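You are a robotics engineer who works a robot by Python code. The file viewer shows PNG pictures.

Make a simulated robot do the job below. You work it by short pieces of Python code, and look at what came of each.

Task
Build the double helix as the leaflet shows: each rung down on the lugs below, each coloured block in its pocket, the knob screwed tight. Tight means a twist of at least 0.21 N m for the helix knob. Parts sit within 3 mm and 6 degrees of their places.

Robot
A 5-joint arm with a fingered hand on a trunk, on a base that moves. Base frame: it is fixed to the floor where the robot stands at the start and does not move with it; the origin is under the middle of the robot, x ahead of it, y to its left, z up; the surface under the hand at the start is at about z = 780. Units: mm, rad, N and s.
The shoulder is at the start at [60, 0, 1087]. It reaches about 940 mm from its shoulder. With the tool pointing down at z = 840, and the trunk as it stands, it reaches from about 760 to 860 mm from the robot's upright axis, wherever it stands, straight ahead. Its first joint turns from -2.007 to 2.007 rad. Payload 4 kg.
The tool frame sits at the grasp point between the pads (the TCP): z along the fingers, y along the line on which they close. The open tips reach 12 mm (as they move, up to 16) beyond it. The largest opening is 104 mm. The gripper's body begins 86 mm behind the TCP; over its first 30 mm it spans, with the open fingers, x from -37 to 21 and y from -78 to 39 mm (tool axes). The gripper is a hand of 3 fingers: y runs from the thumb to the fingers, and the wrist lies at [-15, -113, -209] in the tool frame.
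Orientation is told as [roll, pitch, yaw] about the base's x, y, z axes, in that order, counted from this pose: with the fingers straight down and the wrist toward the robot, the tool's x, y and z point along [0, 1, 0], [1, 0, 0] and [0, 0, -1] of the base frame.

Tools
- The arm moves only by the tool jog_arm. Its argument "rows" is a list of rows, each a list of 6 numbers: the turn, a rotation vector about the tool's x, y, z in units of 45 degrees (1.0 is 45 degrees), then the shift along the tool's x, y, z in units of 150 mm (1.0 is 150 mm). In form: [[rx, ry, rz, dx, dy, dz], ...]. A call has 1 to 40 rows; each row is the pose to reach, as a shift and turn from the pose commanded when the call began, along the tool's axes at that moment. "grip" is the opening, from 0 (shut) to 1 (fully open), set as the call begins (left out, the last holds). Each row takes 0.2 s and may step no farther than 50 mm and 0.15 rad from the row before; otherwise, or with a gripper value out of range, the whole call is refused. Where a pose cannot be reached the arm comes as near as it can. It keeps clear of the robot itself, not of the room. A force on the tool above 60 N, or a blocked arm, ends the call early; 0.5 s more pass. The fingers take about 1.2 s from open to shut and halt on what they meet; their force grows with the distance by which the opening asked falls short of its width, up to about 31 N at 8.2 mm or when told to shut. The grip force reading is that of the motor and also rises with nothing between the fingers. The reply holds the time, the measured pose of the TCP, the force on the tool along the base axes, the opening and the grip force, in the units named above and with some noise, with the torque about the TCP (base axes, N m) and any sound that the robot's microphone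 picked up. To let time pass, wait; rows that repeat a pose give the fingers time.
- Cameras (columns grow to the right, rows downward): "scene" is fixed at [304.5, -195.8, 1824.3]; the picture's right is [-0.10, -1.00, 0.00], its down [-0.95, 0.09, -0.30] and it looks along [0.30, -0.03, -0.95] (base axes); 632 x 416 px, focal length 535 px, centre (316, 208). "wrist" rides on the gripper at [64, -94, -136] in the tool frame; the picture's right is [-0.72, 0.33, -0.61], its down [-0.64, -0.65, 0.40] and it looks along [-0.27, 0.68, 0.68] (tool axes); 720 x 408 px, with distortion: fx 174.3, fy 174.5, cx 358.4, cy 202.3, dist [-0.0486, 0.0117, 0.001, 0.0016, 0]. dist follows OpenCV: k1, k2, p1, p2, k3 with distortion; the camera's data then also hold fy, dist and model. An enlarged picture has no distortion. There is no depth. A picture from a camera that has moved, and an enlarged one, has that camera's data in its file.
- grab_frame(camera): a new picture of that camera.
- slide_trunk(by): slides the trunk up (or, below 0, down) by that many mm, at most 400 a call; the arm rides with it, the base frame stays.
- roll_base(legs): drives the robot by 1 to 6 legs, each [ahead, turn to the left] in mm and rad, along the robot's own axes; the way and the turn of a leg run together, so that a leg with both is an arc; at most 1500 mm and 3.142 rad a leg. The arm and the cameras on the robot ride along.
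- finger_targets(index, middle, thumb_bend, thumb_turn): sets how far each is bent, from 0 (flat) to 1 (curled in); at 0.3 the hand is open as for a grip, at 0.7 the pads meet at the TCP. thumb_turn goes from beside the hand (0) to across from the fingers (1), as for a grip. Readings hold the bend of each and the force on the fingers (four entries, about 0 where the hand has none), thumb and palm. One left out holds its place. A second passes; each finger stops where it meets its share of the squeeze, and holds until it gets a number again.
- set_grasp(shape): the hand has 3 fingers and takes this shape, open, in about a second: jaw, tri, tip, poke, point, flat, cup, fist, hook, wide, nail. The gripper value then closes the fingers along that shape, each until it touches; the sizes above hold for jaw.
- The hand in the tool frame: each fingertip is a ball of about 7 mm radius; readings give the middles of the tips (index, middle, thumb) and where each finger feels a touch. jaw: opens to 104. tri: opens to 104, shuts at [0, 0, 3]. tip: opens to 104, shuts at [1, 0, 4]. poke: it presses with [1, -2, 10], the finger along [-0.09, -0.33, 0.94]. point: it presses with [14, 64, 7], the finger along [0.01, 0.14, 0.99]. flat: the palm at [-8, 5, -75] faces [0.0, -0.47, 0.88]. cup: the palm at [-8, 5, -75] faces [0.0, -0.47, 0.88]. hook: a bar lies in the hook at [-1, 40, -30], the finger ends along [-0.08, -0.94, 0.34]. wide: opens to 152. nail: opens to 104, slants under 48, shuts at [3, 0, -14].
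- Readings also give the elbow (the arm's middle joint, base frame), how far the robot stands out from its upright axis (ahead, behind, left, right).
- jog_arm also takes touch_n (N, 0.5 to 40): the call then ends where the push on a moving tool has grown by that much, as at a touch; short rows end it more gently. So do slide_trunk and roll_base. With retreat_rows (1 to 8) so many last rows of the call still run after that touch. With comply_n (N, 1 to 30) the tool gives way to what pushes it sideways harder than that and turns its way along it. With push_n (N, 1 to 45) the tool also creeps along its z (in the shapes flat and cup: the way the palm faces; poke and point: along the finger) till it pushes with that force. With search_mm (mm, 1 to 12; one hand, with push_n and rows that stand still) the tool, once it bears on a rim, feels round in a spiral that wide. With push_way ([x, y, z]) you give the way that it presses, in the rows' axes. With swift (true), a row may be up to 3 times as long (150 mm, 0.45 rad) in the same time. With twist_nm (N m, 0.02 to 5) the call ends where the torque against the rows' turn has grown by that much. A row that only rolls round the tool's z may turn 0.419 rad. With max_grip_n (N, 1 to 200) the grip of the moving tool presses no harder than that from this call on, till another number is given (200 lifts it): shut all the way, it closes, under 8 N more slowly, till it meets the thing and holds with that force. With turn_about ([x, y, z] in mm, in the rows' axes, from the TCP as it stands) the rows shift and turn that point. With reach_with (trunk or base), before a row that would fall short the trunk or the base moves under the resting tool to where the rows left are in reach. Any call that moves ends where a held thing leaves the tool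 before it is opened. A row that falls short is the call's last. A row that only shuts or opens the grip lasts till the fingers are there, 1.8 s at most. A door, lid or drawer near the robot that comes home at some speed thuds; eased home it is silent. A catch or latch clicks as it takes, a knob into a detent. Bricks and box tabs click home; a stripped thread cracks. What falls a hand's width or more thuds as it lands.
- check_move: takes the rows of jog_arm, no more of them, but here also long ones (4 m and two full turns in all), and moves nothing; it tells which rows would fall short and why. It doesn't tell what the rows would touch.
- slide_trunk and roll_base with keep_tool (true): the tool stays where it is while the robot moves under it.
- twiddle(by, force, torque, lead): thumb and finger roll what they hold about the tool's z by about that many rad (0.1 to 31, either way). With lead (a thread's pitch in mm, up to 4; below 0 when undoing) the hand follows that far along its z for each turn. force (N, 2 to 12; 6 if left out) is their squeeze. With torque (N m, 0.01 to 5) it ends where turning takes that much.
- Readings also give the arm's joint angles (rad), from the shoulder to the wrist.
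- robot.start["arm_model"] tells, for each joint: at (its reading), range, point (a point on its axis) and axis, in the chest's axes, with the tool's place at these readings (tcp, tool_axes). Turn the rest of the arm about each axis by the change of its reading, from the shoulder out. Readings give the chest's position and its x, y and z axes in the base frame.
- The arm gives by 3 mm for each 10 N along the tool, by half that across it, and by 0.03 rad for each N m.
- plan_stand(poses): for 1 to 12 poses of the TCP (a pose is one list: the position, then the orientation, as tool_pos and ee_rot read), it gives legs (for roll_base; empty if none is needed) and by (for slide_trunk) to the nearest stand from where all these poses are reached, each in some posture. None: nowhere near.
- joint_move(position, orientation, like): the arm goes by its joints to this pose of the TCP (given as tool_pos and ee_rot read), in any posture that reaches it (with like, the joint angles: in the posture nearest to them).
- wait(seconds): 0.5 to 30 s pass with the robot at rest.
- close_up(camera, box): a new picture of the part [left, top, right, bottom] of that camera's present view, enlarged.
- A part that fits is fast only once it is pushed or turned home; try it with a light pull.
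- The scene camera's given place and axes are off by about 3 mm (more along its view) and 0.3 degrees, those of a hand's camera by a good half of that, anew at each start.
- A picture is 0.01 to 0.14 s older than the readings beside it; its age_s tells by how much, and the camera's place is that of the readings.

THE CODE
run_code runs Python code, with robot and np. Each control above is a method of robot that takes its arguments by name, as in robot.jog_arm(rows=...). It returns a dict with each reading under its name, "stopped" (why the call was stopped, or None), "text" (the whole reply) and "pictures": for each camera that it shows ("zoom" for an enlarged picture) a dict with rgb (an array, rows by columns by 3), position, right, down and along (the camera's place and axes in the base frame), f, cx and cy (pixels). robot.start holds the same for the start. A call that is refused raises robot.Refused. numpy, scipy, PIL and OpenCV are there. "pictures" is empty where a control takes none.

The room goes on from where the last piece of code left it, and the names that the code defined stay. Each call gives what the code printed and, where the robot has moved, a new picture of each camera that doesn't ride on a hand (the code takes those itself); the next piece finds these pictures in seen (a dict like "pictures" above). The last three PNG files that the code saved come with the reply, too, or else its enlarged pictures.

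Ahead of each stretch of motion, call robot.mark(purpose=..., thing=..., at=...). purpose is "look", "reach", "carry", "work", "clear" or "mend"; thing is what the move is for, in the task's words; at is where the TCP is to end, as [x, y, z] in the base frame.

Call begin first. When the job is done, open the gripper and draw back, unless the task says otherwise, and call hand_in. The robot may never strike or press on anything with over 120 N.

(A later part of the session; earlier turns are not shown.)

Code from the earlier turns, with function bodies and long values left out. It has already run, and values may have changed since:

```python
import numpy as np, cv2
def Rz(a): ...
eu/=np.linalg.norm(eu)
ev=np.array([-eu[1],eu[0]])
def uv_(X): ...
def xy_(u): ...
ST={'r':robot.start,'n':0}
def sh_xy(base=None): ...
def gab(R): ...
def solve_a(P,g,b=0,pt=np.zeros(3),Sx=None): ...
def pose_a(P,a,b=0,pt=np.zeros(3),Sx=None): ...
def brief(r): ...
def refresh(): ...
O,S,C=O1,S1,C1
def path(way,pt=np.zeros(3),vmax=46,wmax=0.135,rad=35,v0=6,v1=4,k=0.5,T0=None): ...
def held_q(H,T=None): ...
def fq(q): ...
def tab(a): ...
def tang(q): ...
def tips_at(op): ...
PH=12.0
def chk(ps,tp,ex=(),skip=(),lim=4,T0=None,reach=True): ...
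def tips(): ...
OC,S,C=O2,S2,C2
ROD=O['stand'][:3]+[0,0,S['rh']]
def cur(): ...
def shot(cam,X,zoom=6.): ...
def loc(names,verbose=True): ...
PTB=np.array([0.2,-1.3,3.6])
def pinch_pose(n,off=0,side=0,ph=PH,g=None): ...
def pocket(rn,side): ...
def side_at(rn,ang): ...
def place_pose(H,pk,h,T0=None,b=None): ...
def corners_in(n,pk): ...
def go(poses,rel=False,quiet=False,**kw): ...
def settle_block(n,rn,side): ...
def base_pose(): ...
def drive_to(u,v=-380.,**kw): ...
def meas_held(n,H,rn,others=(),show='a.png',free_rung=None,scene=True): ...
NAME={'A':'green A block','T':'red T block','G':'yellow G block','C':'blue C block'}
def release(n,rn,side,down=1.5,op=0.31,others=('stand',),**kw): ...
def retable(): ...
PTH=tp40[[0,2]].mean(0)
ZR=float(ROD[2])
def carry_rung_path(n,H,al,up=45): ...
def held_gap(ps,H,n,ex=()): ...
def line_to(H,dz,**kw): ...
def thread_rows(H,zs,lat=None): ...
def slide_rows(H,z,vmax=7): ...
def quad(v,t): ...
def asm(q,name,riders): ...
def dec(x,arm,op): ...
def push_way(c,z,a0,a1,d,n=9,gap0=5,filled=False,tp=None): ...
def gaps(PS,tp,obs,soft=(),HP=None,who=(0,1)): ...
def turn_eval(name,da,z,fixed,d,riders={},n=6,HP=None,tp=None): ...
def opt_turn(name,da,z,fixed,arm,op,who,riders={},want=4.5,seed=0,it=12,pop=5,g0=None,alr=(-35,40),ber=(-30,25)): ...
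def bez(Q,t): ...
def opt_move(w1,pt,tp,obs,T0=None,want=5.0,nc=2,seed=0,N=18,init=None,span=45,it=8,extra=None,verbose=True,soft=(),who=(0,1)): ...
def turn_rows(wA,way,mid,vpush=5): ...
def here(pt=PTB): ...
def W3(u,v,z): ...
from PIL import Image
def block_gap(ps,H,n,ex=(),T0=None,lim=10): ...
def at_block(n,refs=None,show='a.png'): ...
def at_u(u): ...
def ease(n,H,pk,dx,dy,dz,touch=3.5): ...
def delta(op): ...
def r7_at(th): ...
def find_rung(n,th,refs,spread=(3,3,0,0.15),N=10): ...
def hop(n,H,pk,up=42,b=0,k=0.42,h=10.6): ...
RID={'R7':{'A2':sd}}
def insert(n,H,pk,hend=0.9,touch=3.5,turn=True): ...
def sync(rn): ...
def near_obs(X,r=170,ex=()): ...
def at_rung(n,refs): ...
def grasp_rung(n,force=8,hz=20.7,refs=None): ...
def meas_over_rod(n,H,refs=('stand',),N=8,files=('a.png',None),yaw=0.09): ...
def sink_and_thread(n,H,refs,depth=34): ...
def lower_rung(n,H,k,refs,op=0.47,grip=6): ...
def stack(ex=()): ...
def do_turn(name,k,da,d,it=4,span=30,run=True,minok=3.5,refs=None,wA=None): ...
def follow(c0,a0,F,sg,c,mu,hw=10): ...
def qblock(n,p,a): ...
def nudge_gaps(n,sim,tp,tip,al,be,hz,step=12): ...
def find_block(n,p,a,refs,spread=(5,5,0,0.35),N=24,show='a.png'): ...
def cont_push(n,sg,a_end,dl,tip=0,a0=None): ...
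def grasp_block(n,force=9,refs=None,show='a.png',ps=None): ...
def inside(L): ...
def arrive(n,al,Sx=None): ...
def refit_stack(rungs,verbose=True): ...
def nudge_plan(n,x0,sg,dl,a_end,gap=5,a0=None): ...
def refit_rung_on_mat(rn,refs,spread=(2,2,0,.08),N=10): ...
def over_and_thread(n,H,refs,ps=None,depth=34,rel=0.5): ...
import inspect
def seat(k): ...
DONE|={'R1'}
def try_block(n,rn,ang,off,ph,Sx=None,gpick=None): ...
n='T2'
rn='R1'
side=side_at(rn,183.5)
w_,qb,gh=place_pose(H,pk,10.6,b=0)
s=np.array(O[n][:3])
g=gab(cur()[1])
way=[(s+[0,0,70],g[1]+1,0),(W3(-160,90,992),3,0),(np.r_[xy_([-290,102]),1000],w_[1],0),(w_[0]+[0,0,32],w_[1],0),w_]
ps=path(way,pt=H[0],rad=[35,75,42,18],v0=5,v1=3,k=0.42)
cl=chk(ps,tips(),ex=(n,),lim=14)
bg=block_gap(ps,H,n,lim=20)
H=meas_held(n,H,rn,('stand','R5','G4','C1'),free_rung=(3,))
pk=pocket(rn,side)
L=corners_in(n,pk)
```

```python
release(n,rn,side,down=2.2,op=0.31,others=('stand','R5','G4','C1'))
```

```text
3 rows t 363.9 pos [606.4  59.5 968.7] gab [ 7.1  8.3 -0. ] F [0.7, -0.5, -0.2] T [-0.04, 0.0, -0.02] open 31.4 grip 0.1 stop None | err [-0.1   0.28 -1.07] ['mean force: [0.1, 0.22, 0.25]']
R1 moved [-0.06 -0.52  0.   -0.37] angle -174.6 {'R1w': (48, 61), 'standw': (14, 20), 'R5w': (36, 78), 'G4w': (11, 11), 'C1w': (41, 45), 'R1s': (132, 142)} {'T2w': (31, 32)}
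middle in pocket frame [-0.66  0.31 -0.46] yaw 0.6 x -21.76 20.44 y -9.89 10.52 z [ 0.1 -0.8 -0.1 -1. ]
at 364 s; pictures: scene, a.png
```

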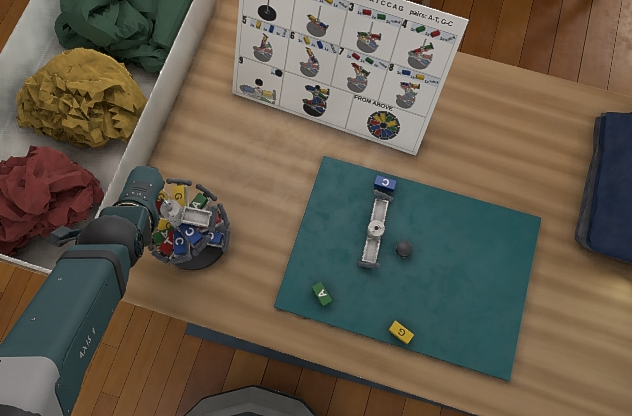

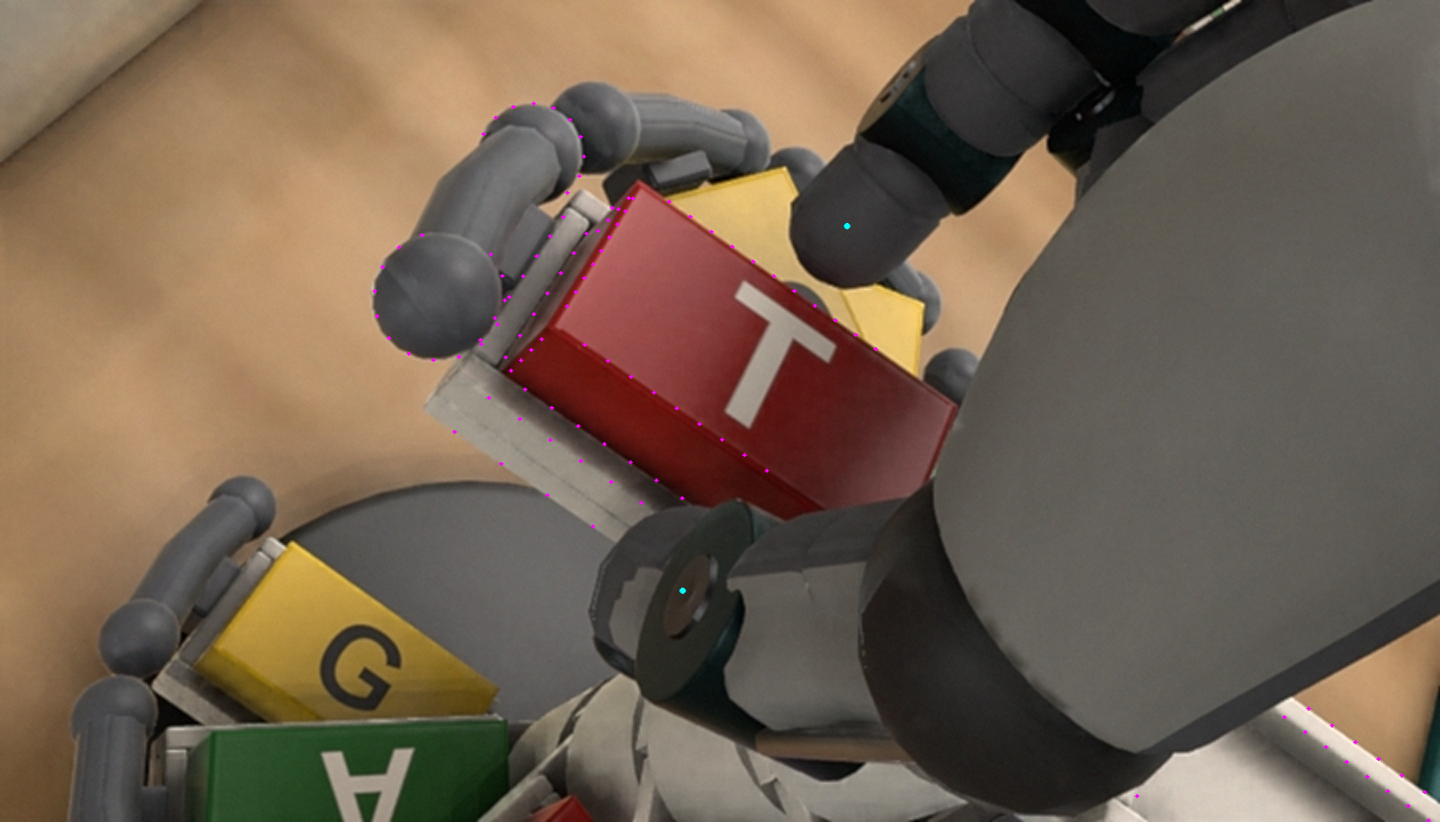

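```python
settle_block(n,rn,side);RID['R1'][n]=side;DONE|={'T2'}
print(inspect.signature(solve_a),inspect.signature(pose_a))
def lean_for(P,g,u): return solve_a(P,g,0,PTB,at_u(u))
def Pblk(n): return O[n][:3]+[0,0,PH]
def Ppk(ang,k): return np.r_[ROD[:2]+41.47*(Rz(tab(ang))@[1,0,0])[:2],seat(k)+S['pz']+PH]
print('A3 pick now',lean_for(Pblk('A3'),tang(O['A3']),-90.7))
for u in(0,20,40,60,80):
    print(u,'A3 pick %.1f place %.1f'%(lean_for(Pblk('A3'),tang(O['A3']),u),lean_for(Ppk(5.4,6),5.4,u)),
      '| G3 pick %.1f place %.1f'%(lean_for(Pblk('G3'),tang(O['G3']),u),lean_for(Ppk(39.5,7),39.5,u)),
      '| C2 pick %.1f place %.1f'%(lean_for(Pblk('C2'),tang(O['C2']),u),lean_for(Ppk(219.5,7),39.5,u)),
      '| R3 arrives',[round(tang(O['R3'])+gab(pose_a(ROD,al,0,PTH,at_u(u))[1])[0]-gab(pose_a(O['R3'][:3]+[0,0,21],al,0,PTH,at_u(u))[1])[0],1) for al in(22,)])
```

```text
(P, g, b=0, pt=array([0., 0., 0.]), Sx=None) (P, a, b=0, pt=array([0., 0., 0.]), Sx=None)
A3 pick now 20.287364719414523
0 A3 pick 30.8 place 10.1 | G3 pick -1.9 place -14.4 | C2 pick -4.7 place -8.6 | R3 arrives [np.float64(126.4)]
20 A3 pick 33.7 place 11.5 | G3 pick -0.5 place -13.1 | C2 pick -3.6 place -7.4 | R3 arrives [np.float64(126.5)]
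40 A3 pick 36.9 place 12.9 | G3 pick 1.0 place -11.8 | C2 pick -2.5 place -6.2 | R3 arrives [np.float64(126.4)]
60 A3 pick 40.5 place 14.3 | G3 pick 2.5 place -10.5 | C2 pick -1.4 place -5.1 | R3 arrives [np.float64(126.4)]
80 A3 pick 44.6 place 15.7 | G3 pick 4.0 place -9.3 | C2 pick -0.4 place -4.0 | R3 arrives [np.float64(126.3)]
at 364 s; pictures: none, as the robot has not moved
```

```python
q7=np.r_[ROD[:2],seat(7),tab(39.5)]
obs7={**stack(),'R3':q7}
for u in(20,40,60,80):
    out=[]
    for ang,gg,k in((5.4,5.4,6),(39.5,39.5,7),(219.5,39.5,7)):
        P=Ppk(ang,k)+[0,0,2];a=lean_for(P,gg,u);T=pose_a(P,a,0,PTB,at_u(u));ob=obs7 if k==7 else stack()
        out.append((round(a,1),gaps([T],tips_at(18),ob,soft=('R3','R1')),gaps([T],tips_at(32),ob)))
    print(u,out)
n='A3';P,a,g=pinch_pose(n,0,0,PH,g=-40);print(a,g)
s=cur()[0]+cur()[1]@PTB;print(here(PTB))
way=[(s+[0,0,36],8,0),(W3(-280,100,1005),9,0),(W3(-110,95,985),14,0),(P+[0,0,70],a,0),(P,a,0)]
ps=path(way,pt=PTB,rad=[20,35,80,45],v0=4,v1=3.3,k=0.42)
chk(ps,tips(),lim=14);chk(ps,tips_at(36),lim=14,reach=False)
```

```text
20 [(11.5, [(12.75, 'md1/R1')], [(6.24, 'th3/R1')]), (-13.1, [(16.58, 'th3/R3')], [(6.27, 'th3/R3')]), (-7.4, [(16.91, 'th3/R3')], [(6.27, 'th3/R3')])]
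40 [(12.9, [(12.21, 'md1/R1')], [(6.24, 'th3/R1')]), (-11.8, [(16.66, 'th3/R3')], [(6.27, 'th3/R3')]), (-6.2, [(16.97, 'th3/R3')], [(6.26, 'th3/R3')])]
60 [(14.3, [(11.66, 'md2/R1')], [(6.24, 'th3/R1')]), (-10.5, [(16.74, 'th3/R3')], [(6.27, 'th3/R3')]), (-5.1, [(17.01, 'ix2/R3')], [(6.26, 'th3/R3')])]
80 [(15.7, [(10.95, 'md2/R1')], [(6.23, 'th3/R1')]), (-9.3, [(16.81, 'th3/R3')], [(6.27, 'th3/R3')]), (-4.0, [(17.03, 'ix2/R3')], [(6.26, 'th3/R3')])]
20.433751511899406 -41.69172044779728
[-288.14  155.35  966.02]
19 rows; every row is in reach ; gaps {('th3', 'R1'): (10.3, 0), ('ix3', 'R1'): (10.2, 0), ('th3', 'T2'): (6.2, 0), ('ix3', 'T2'): (6.7, 0), ('md3', 'stand'): (11.3, 0), ('md2', 'stand'): (6.6, 9), ('md1', 'stand'): (5.1, 9), ('ix2', 'stand'): (6.9, 13), ('ix3', 'stand'): (12.4, 11), ('ix1', 'stand'): (7.4, 13), ('th3', 'A3'): (5.3, 72), ('ix3', 'A3'): (7.3, 72), ('md2', 'A3'): (13.1, 73), ('ix2', 'floor'): (12.6, 73)}
19 rows;  ; gaps {('th3', 'R1'): (11.8, 0), ('ix3', 'R1'): (11.3, 0), ('th3', 'T2'): (8.6, 0), ('ix3', 'T2'): (8.6, 0), ('md3', 'stand'): (10.9, 0), ('md2', 'stand'): (6.6, 9), ('md1', 'stand'): (5.1, 9), ('ix2', 'stand'): (6.1, 13), ('ix3', 'stand'): (10.8, 13), ('ix1', 'stand'): (7.2, 13), ('th3', 'A3'): (7.8, 72), ('ix3', 'A3'): (9.2, 72), ('md2', 'A3'): (13.1, 73), ('ix2', 'floor'): (12.8, 73)}
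at 364 s; pictures: scene
```

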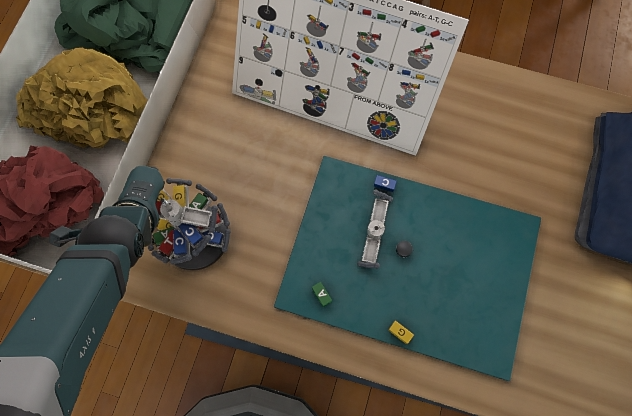

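```python
way=[(s+np.r_[-3*eu-2*ev,82],8,0),(W3(-120,135,1030),14,0),(P+[0,0,75],a,0),(P,a,0)]
ps=path(way,pt=PTB,rad=[36,90,45],v0=4,v1=3.3,k=0.42)
cl=chk(ps,tips_at(36),lim=14)
if min(v[0] for k,v in cl.items() if k[1]=='stand')>9 and min(v[0] for v in cl.values())>6:
    robot.mark(purpose='reach',thing=NAME['A'],at=list(map(float,ps[-1][0])))
    r=go(ps,rel=0.6,grip=0.35)
    d_=at_block(n,refs=('R3','G3','knob'))
```

```text
19 rows; every row is in reach ; gaps {('th3', 'R1'): (12.0, 0), ('ix3', 'R1'): (11.3, 0), ('th3', 'T2'): (8.7, 0), ('ix3', 'T2'): (8.5, 0), ('md3', 'stand'): (11.1, 0), ('md2', 'stand'): (12.0, 0), ('th3', 'A3'): (7.8, 75), ('ix3', 'A3'): (9.2, 75), ('md2', 'A3'): (13.1, 76), ('ix2', 'floor'): (12.8, 76)}
19 rows t 368.1 pos [ 451.1 -219.9  804.2] gab [-41.7  20.3   0.3] F [-0.6, 0.0, 0.4] T [0.01, -0.03, 0.08] open 36.0 grip 0.1 stop None | err [-1.27  1.57 -0.71] []
view [-0.73 -0.53 -1.12  0.74 -0.68  0.6 ] tool shift [ 0.72 -0.82  0.68] {'R3w': (189, 217), 'knobw': (22, 60)}
A3 moved [-0.31 -0.07  0.    0.03] angle -41.7 (56, 75, 0.069)
pinch in block frame [ 0.05  0.49 11.97]
at 368 s; pictures: scene, a.png
```

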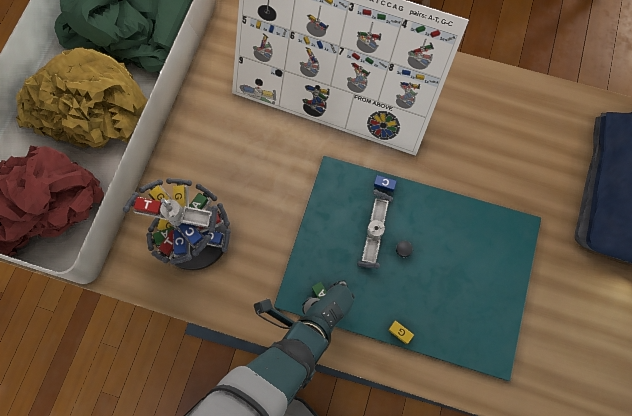

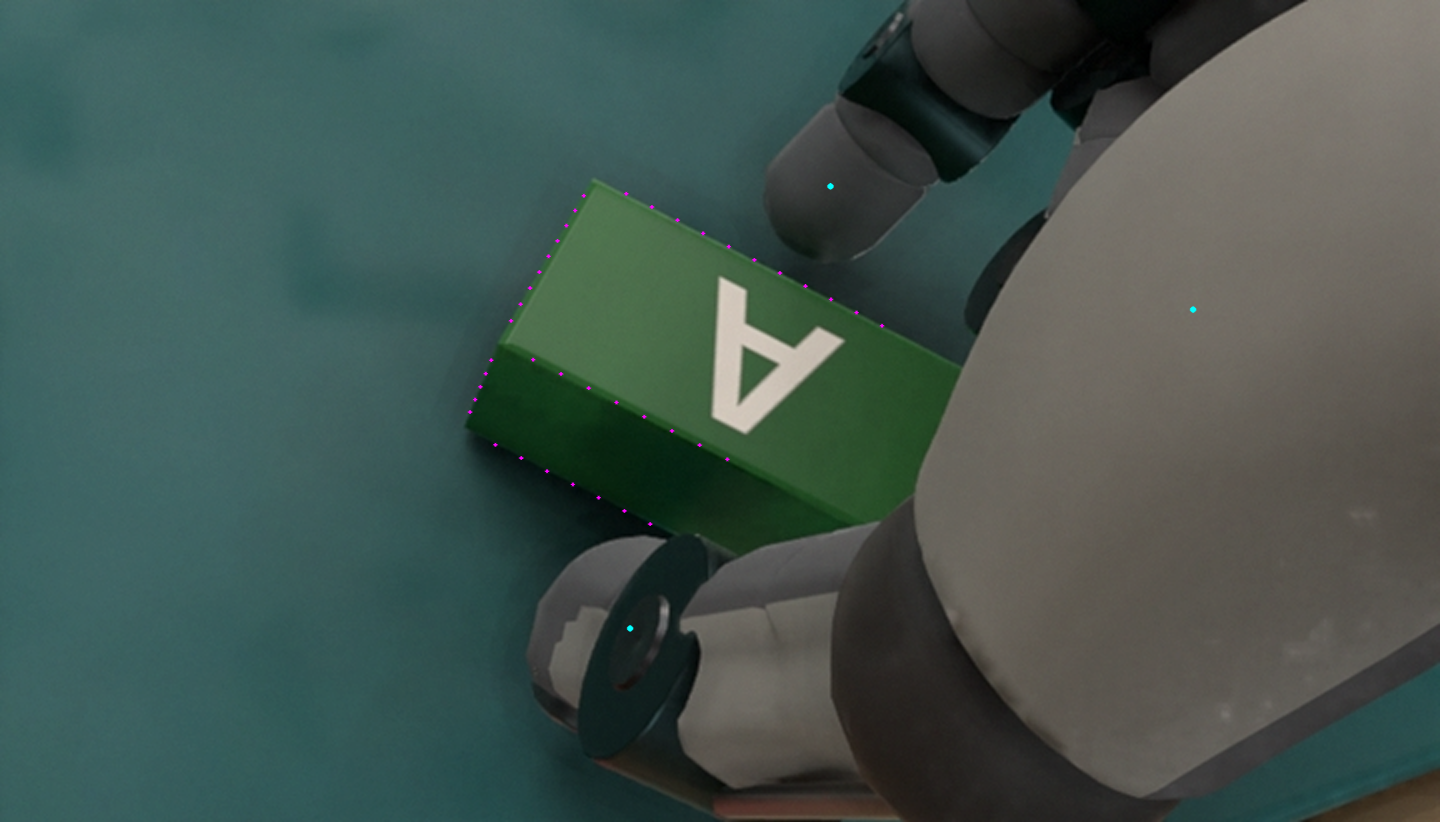

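```python
T=cur()
H=grasp_block(n,force=9,refs=('R3','knob'),ps=[(T[0]+[0,0,0.3],T[1])])
print(base_pose(),uv_(sh_xy()))
```

```text
1 rows t 369.4 pos [ 451.1 -219.9  804.4] gab [-41.8  20.3   0.3] F [0.7, -0.2, -0.1] T [-0.02, 0.04, 0.02] open 14.6 grip 8.9 stop None | err [-0.8   0.74 -0.8 ] []
view [-0.44 -0.54 -1.2   0.78 -0.63  0.7 ] tool shift [ 0.75 -0.73  0.76] {'R3w': (191, 215), 'knobw': (23, 60)}
A3 moved [-0.38  0.23  0.   -0.4 ] angle -42.1 (31, 55, 0.101)
pinch in block frame [-0.55 -0.13 12.43] tilt [ 0.08 -0.02] {'A3w': (22, 29), 'A3s': (11, 23)} template (129, 43) tips [ 0.96 12.09  3.89] [  0.02 -18.05   3.05]
[14.22 27.57  1.19] [ -89.2 -378.6]
at 369 s; pictures: scene, a.png
```

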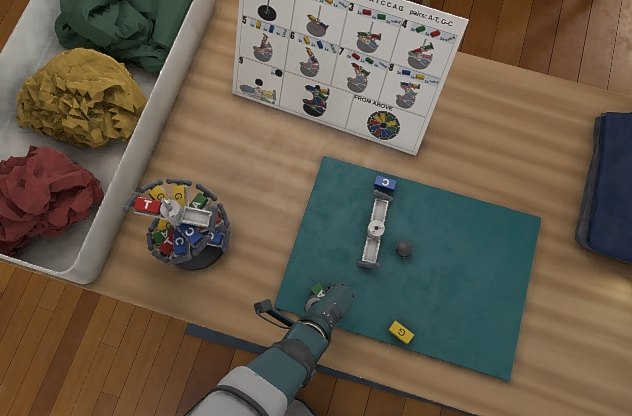

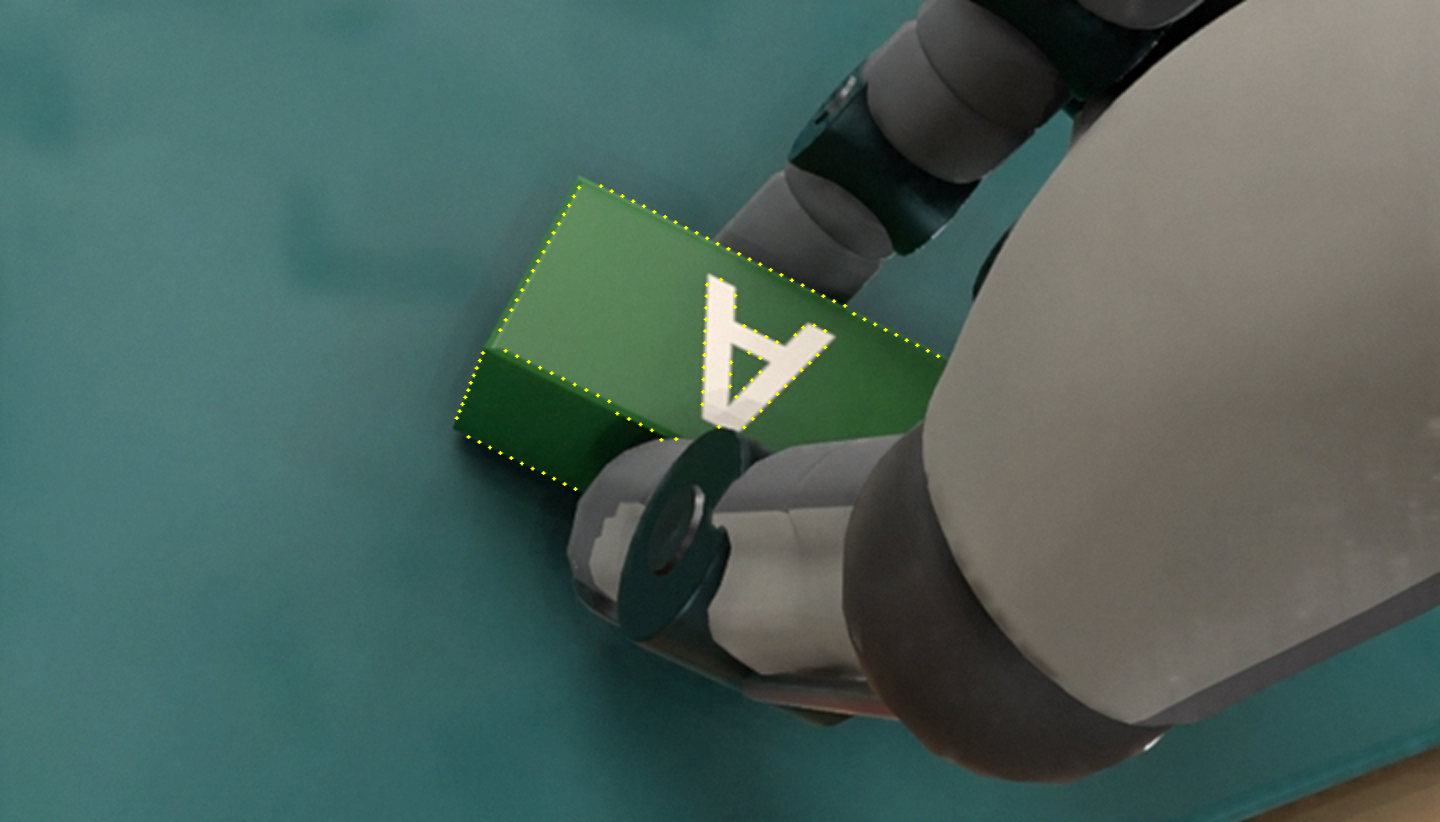

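```python
rn='R1';side=side_at(rn,3.5);pk=pocket(rn,side);s=np.array(O[n][:3]);g=gab(cur()[1])
ps=path([(s+[0,0,60],19.5,0),(W3(-50,135,935),16,0)],pt=H[0],rad=[35],v0=5,v1=6,k=0.45)
cl=chk(ps,tips(),ex=(n,),lim=14);print(block_gap(ps,H,n,lim=20))
robot.mark(purpose='carry',thing=NAME['A'],at=list(map(float,pk[:3]+[0,0,15])))
r=go(ps,rel=0.7)
r=drive_to(40)
print(uv_(sh_xy()),here(PTB),gab(cur()[1]))
```

```text
10 rows; every row is in reach ; gaps {}
{}
10 rows t 371.8 pos [ 494.7 -155.1  951.2] gab [-27.7  15.9  -0.2] F [0.2, -0.4, -0.4] T [0.01, -0.02, -0.02] open 14.2 grip 8.8 stop None | err [-1.39  0.24  0.44] []
t 373.5 pos [ 442.5 -283.4  950.4] gab [-28.9  16.   -0.2] F [0.2, 0.0, -0.3] T [-0.02, 0.04, 0.02] open 14.2 grip 8.7 stop None 
 base [  97.39 -374.86] heading 89.8 odo [-36.7, -92.5, 1.17] shoulder [  39.09 -375.38] tool [ 89.8  138.86] j [1.723, 0.293, 0.0, 2.176, 0.0, -0.026, 0.443] chest z 1087.5 []
[  39.09 -375.38] [ 88.13 138.31 946.42] [-28.91  16.1   -0.2 ]
at 374 s; pictures: scene
```

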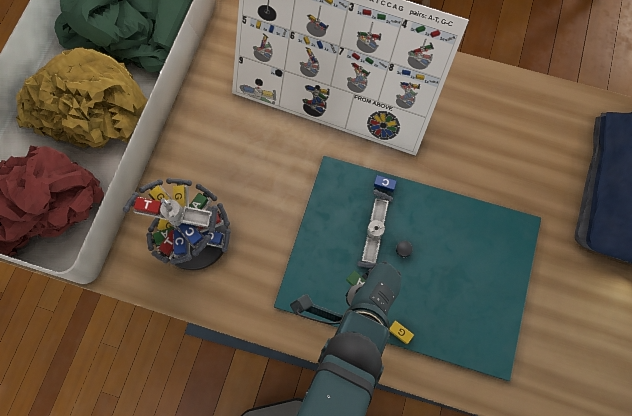

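```python
refresh();O[n]=held_q(H);_=loc(['R3','stand','R1','R5'])
pk=pocket(rn,side);w_,qb,gh=place_pose(H,pk,10.6,b=0);print(w_[1:],fq(qb)[4:])
way=[(W3(-80,152,1012),14,0),(w_[0]+[0,0,52],w_[1],0),w_]
ps=path(way,pt=H[0],rad=[70,26],v0=6,v1=3,k=0.42)
cl=chk(ps,tips(),ex=(n,),lim=14);bg=block_gap(ps,H,n,lim=20);print(bg)
if min([v[0] for v in cl.values()]+[99])>7 and bg['R1'][0]>4:
    r=go(ps,rel=0.6)
    H=meas_held(n,H,rn,('stand','R5','T2','R4'),free_rung=(3,));pk=pocket(rn,side);L=corners_in(n,pk)
```

```text
view [-0.25  0.64  0.82 -0.76  0.04  0.7 ] tool shift [-0.78  0.03  0.7 ] {'R3w': (191, 221), 'standw': (8, 12)}
(12.805388940400944, 0) [-7.14  1.95]
15 rows; every row is in reach ; gaps {('th3', 'R1'): (13.7, 53), ('ix3', 'R1'): (13.3, 53)}
{'R1': (4.6, 53), 'stand': (17.5, 53), 'R5': (14.5, 53)}
15 rows t 377.4 pos [584.  -17.8 980.6] gab [ 5.6 12.8  0.2] F [0.6, 0.1, 0.7] T [-0.01, -0.02, 0.0] open 14.2 grip 9.2 stop None | err [ 0.39 -0.27  0.44] []
view [-1.1 -0.1  1.  -0.9  0.6  0.1] in-hand change [-0.05  0.55  0.22] [ 0.26 -0.16 -0.09] {'R1w': (72, 87), 'standw': (27, 36), 'R5w': (39, 85), 'T2w': (37, 57), 'R4w': (18, 90), 'R1s': (36, 43)} {'A3w': (124, 128)} rung moved [0. 0. 0. 0.]
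middle in pocket frame [-0.13  0.01 13.68] yaw 0.1 x -20.96 20.71 y -10.03 10.06 z [16.4 16.5 10.9 10.9]
at 377 s; pictures: scene, a.png
```

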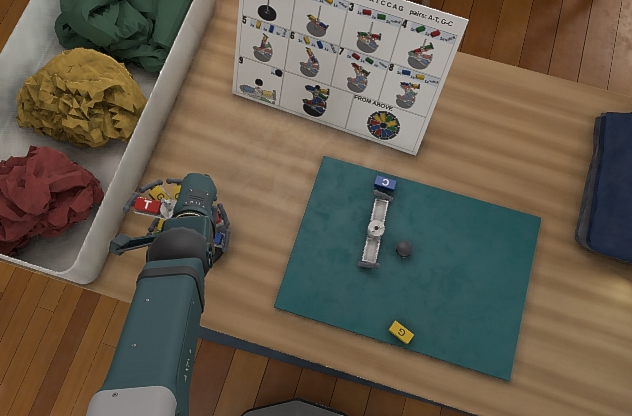

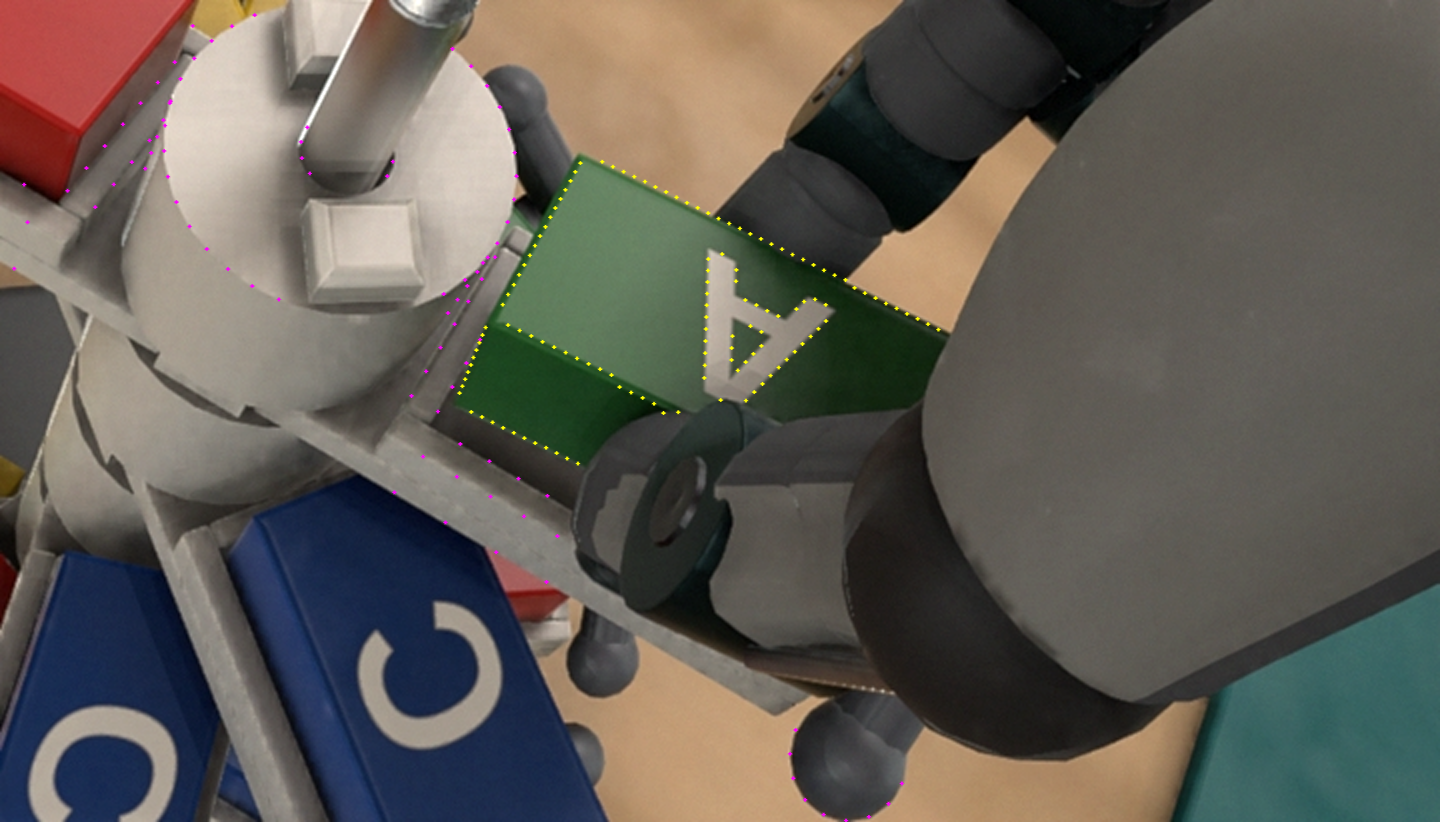

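```python
r=insert(n,H,pk,hend=0.5)
H=meas_held(n,H,rn,('stand','R5','T2','R4'),free_rung=(3,));pk=pocket(rn,side);L=corners_in(n,pk);print(inside(L))
```

```text
6 rows t 379.1 pos [581.6 -18.7 969.7] gab [ 5.5 12.8  0.2] F [-0.6, -0.5, -0.6] T [0.02, 0.0, -0.02] open 14.7 grip 9.3 stop None | err [-0.96 -1.11 -1.  ] []
view [-1.7 -0.1  1.9  0.   0.3  1. ] in-hand change [0.11 0.24 0.2 ] [1.09 0.1  0.97] {'R1w': (57, 74), 'standw': (15, 21), 'R5w': (46, 87), 'T2w': (39, 57), 'R4w': (21, 91), 'R1s': (53, 63)} {'A3w': (107, 117)} rung moved [ 0.    0.    0.   -0.36]
middle in pocket frame [-1.15  0.01  3.22] yaw -0.0 x -21.99 19.69 y -10.01 10.03 z [5.7 6.2 0.2 0.7]
False
at 379 s; pictures: scene, a.png
```

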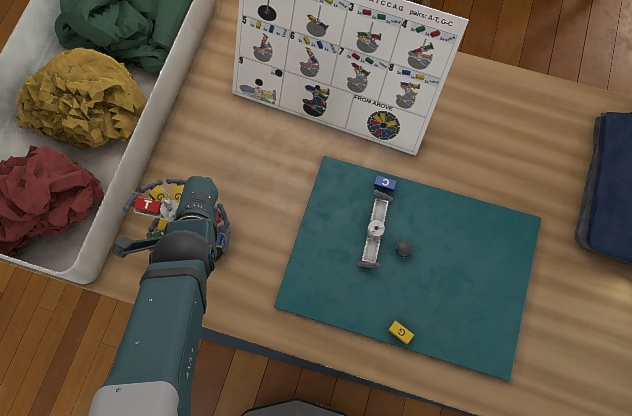

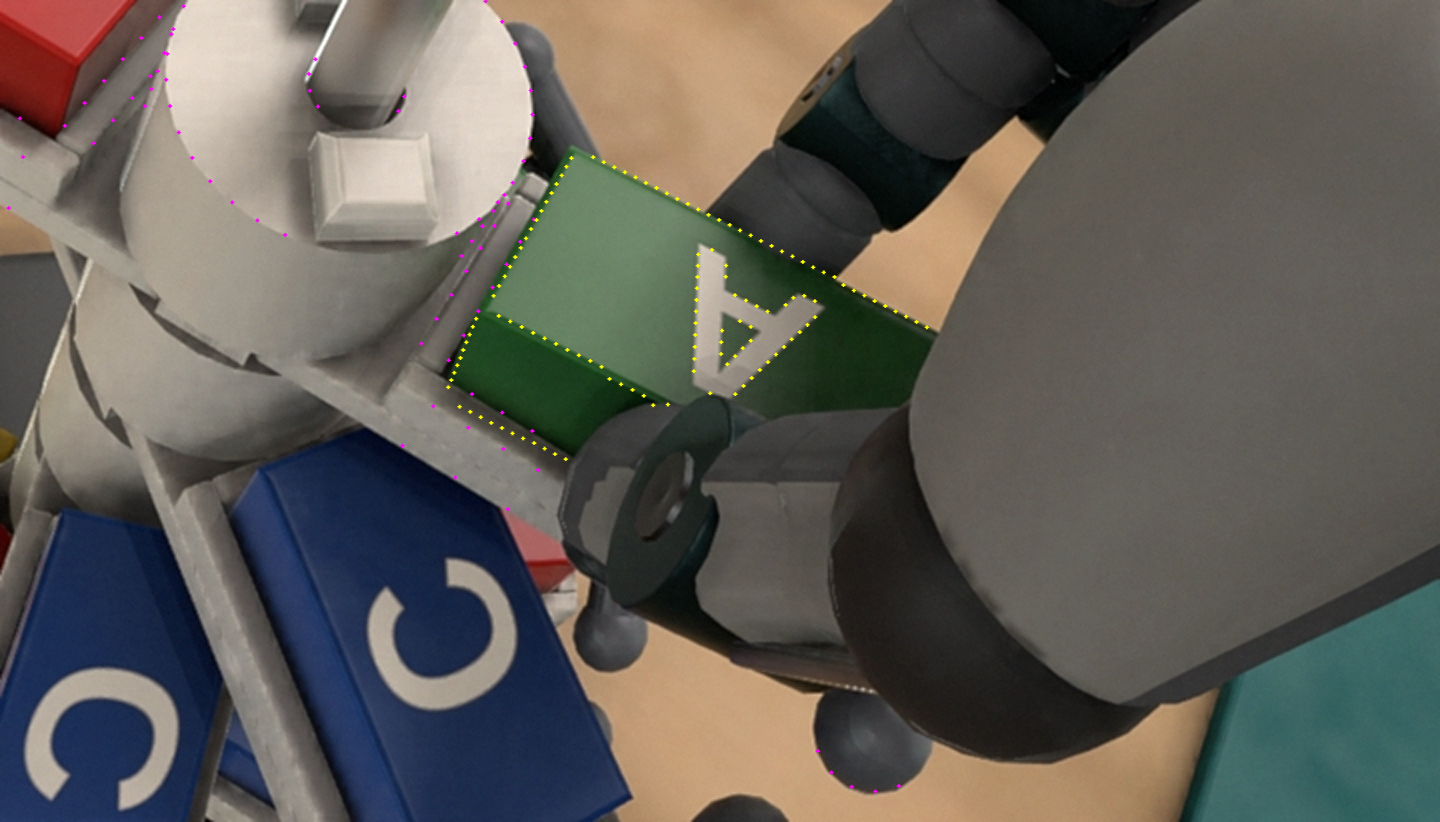

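```python
r=ease(n,H,pk,1.25,-0.2,-1.2)
H=meas_held(n,H,rn,('stand','R5','T2','R4'),free_rung=(3,));pk=pocket(rn,side);L=corners_in(n,pk);print(inside(L))
```

```text
3 rows t 379.9 pos [583.4 -18.1 970.7] gab [ 5.5 12.8  0.2] F [-0.3, -0.1, 0.3] T [0.0, 0.03, 0.0] open 14.7 grip 8.9 stop None | err [ 0.66 -0.3   0.03] []
view [ 2.5 -1.7 -1.5 -0.4 -0.7  0.9] in-hand change [-0.16  0.01  0.09] [ 0.26 -0.48  0.09] {'R1w': (61, 73), 'standw': (11, 18), 'R5w': (24, 86), 'T2w': (32, 52), 'R4w': (39, 88), 'R1s': (30, 45)} {'A3w': (109, 121)} rung moved [0.   0.   0.   0.85]
middle in pocket frame [-0.59 -0.23  2.81] yaw -1.0 x -21.59 20.41 y -10.56 10.1 z [ 5.4  6.  -0.4  0.2]
False
at 380 s; pictures: scene, a.png
```

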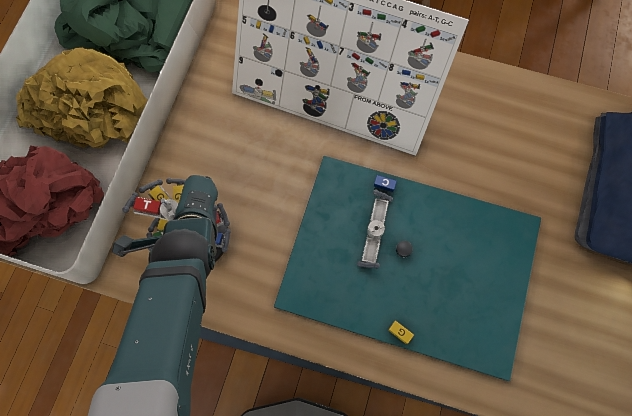

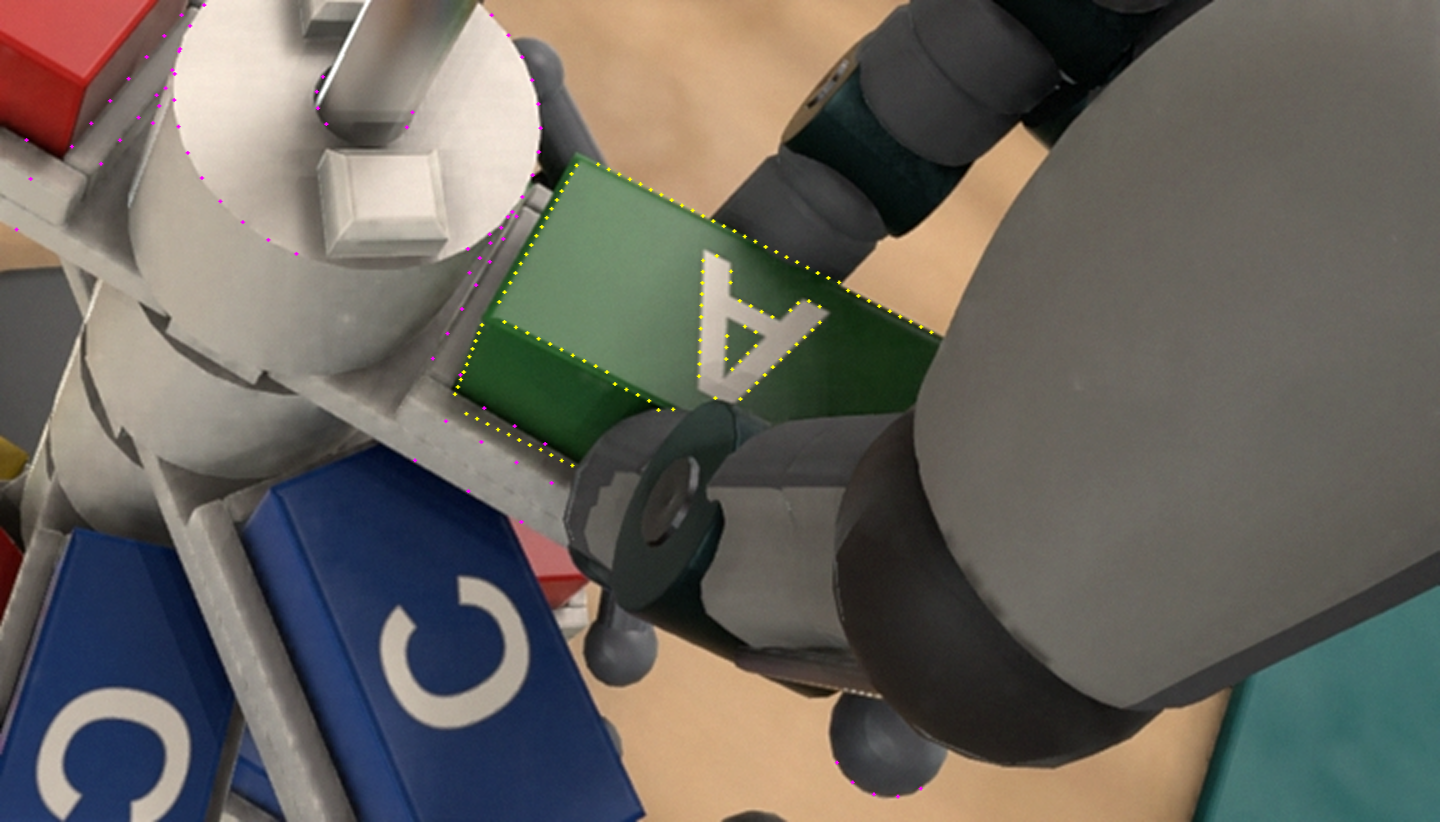

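```python
print(S)
H=meas_held(n,H,rn,(),free_rung=(3,),show='a.png');pk=pocket(rn,side);L=corners_in(n,pk);print(inside(L))
H=meas_held(n,H,rn,('stand','R5','R4','C1','C3'),free_rung=(0,1,3),show='b.png');pk=pocket(rn,side);L=corners_in(n,pk);print(inside(L))
p_=shot('scene',O[n][:3]+[0,0,5],8);Image.fromarray(p_['rgb']).save('c.png')
```

```text
{'bl': np.float64(41.98861432656274), 'bw': np.float64(20.011098175737196), 'bh': np.float64(17.176418612313835), 'hr': np.float64(15.989969809878176), 'hh': np.float64(27.31619109117816), 'ho': np.float64(4.2136695837175635), 'tw': np.float64(26.831937169043254), 'pw': np.float64(20.882193623492512), 'th': np.float64(10.126702563386138), 'pz': 5.2, 't0': np.float64(17.208764770922063), 't1': np.float64(65.8295786821719), 'p0': np.float64(20.15223716814628), 'p1': np.float64(62.755345436430964), 'br': np.float64(73.92872939548975), 'ba': np.float64(0.2144957443457218), 'bz0': np.float64(5.977264929280484), 'bz1': np.float64(25.093383068848187), 'bR': np.float64(5.736794331615477), 'sr': np.float64(67.58586019376706), 'sh': np.float64(6.64521996205663), 'cr': np.float64(17.968073726440043), 'ch': np.float64(20.368530613485706), 'rr': np.float64(3.8159837330712603), 'rh': np.float64(230.71873978608787), 'rt': np.float64(2.904225420489569), 'kr': np.float64(15.737333742294897), 'kh': np.float64(18.031655155540353), 'kb': np.float64(5.943467065221873)}
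view [ 0.4 -0.6 -0.8 -0.3 -0.5  1. ] in-hand change [-0.07  0.02  0.03] [ 0.01 -0.21  0.08] {'R1w': (61, 70), 'R1s': (26, 46)} {'A3w': (112, 121)} rung moved [0.   0.   0.   0.07]
middle in pocket frame [-0.71 -0.21  2.93] yaw -1.2 x -21.71 20.3 y -10.58 10.16 z [ 5.6  6.2 -0.4  0.2]
False
view [-0.  -0.6 -1.5  0.   0.3  0.9] in-hand change [-0.05  0.02  0.02] [ 0.   -0.11  0.04] {'R1w': (63, 72), 'standw': (14, 20), 'R5w': (40, 85), 'R4w': (16, 89), 'C1w': (38, 51), 'C3w': (40, 42), 'R1s': (45, 51)} {'A3w': (110, 119)} rung moved [ 0.23  0.65  0.   -0.02]
middle in pocket frame [-0.77 -0.26  2.77] yaw -1.2 x -21.78 20.23 y -10.65 10.13 z [ 5.5  6.1 -0.6  0. ]
False
at 380 s; pictures: a.png, b.png, c.png
```

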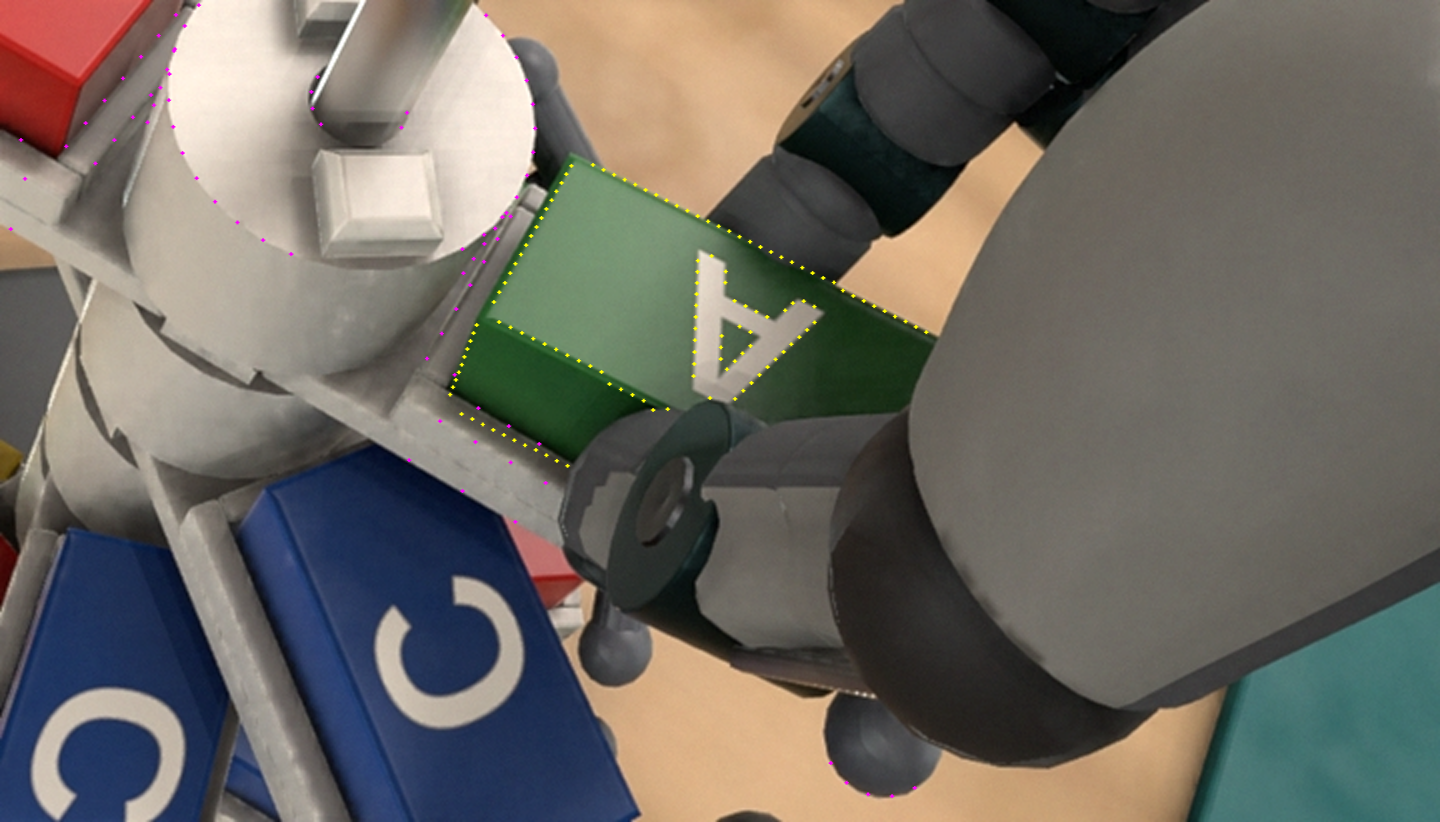

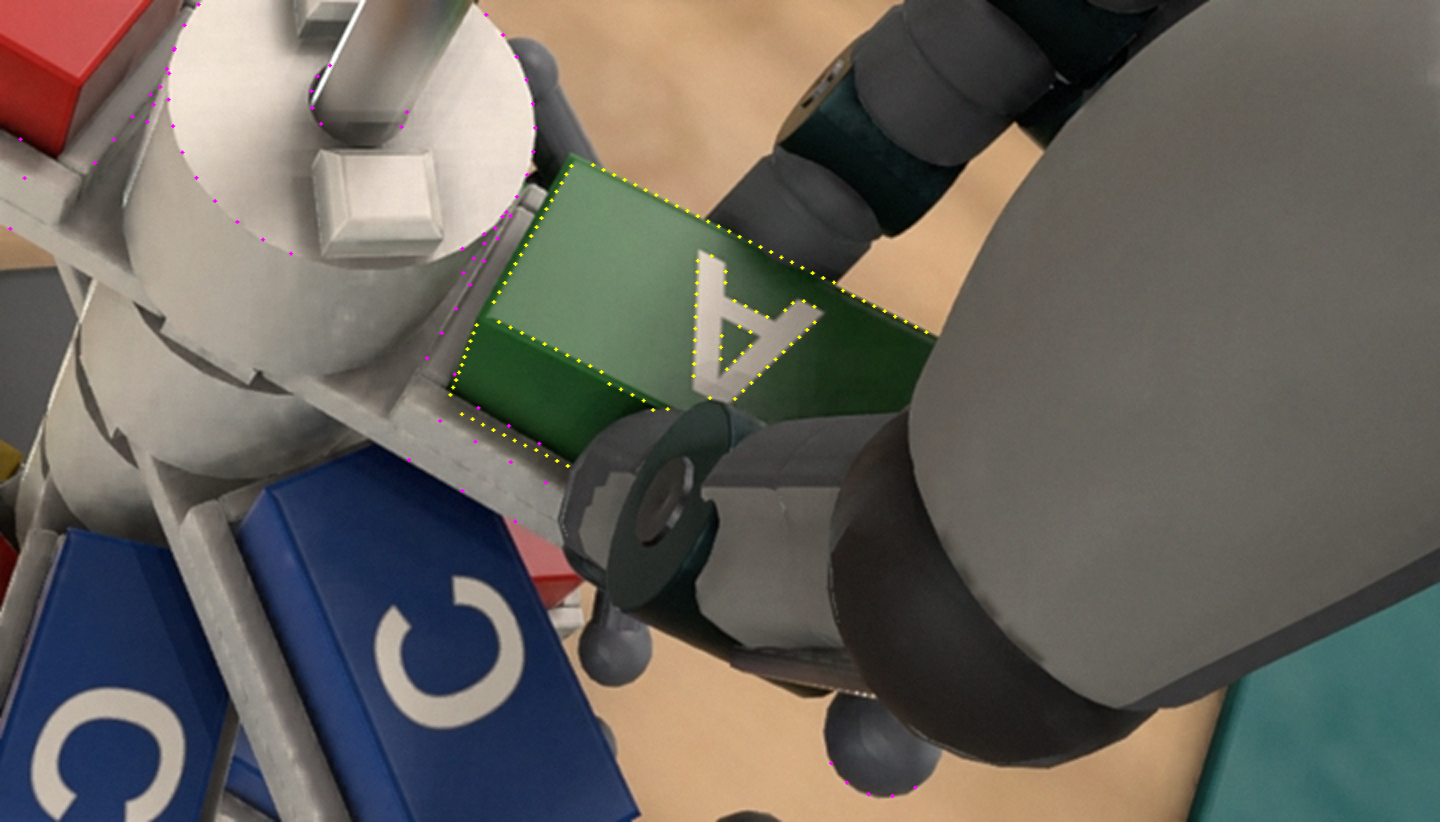

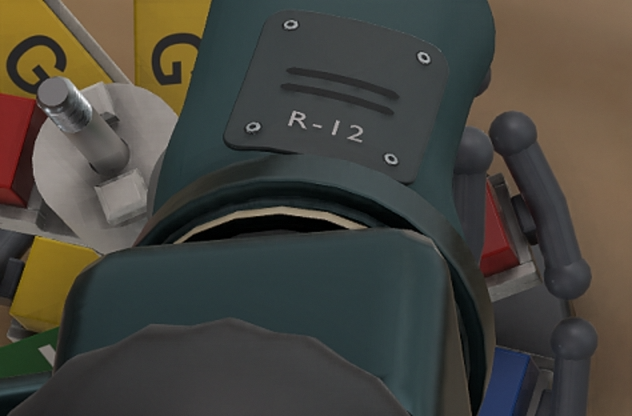

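```python
O['R1'][:2]=O['stand'][:2]+0.5*(O['R1'][:2]-O['stand'][:2])
r=ease(n,H,pk,0.8,0.2,-2.0)
H=meas_held(n,H,rn,(),free_rung=(3,),show='a.png');H=meas_held(n,H,rn,(),free_rung=(3,),show='a.png');pk=pocket(rn,side);L=corners_in(n,pk);print(inside(L))
```

```text
3 rows t 380.7 pos [585.2 -17.6 968.7] gab [ 5.6 12.9  0.2] F [-0.5, -1.9, 1.0] T [0.01, -0.03, -0.02] open 14.7 grip 9.0 stop None | err [-1.61  0.4   0.24] []
view [-0.5 -1.   0.2  1.6 -0.4  0.1] in-hand change [-0.02 -0.   -0.1 ] [-0.35  1.35  0.66] {'R1w': (50, 56), 'R1s': (37, 50)} {'A3w': (105, 118)} rung moved [0.  0.  0.  0.2]
view [-0.7 -1.   0.6  1.6 -0.4  0.1] in-hand change [ 0.14 -0.01  0.  ] [-0.04  0.46 -0.18] {'R1w': (61, 66), 'R1s': (35, 46)} {'A3w': (109, 122)} rung moved [ 0.    0.    0.   -0.02]
middle in pocket frame [ 0.35 -0.07  1.33] yaw -1.9 x -20.85 21.54 y -10.71 10.56 z [ 3.4  4.  -1.3 -0.7]
False
at 381 s; pictures: scene, a.png
```

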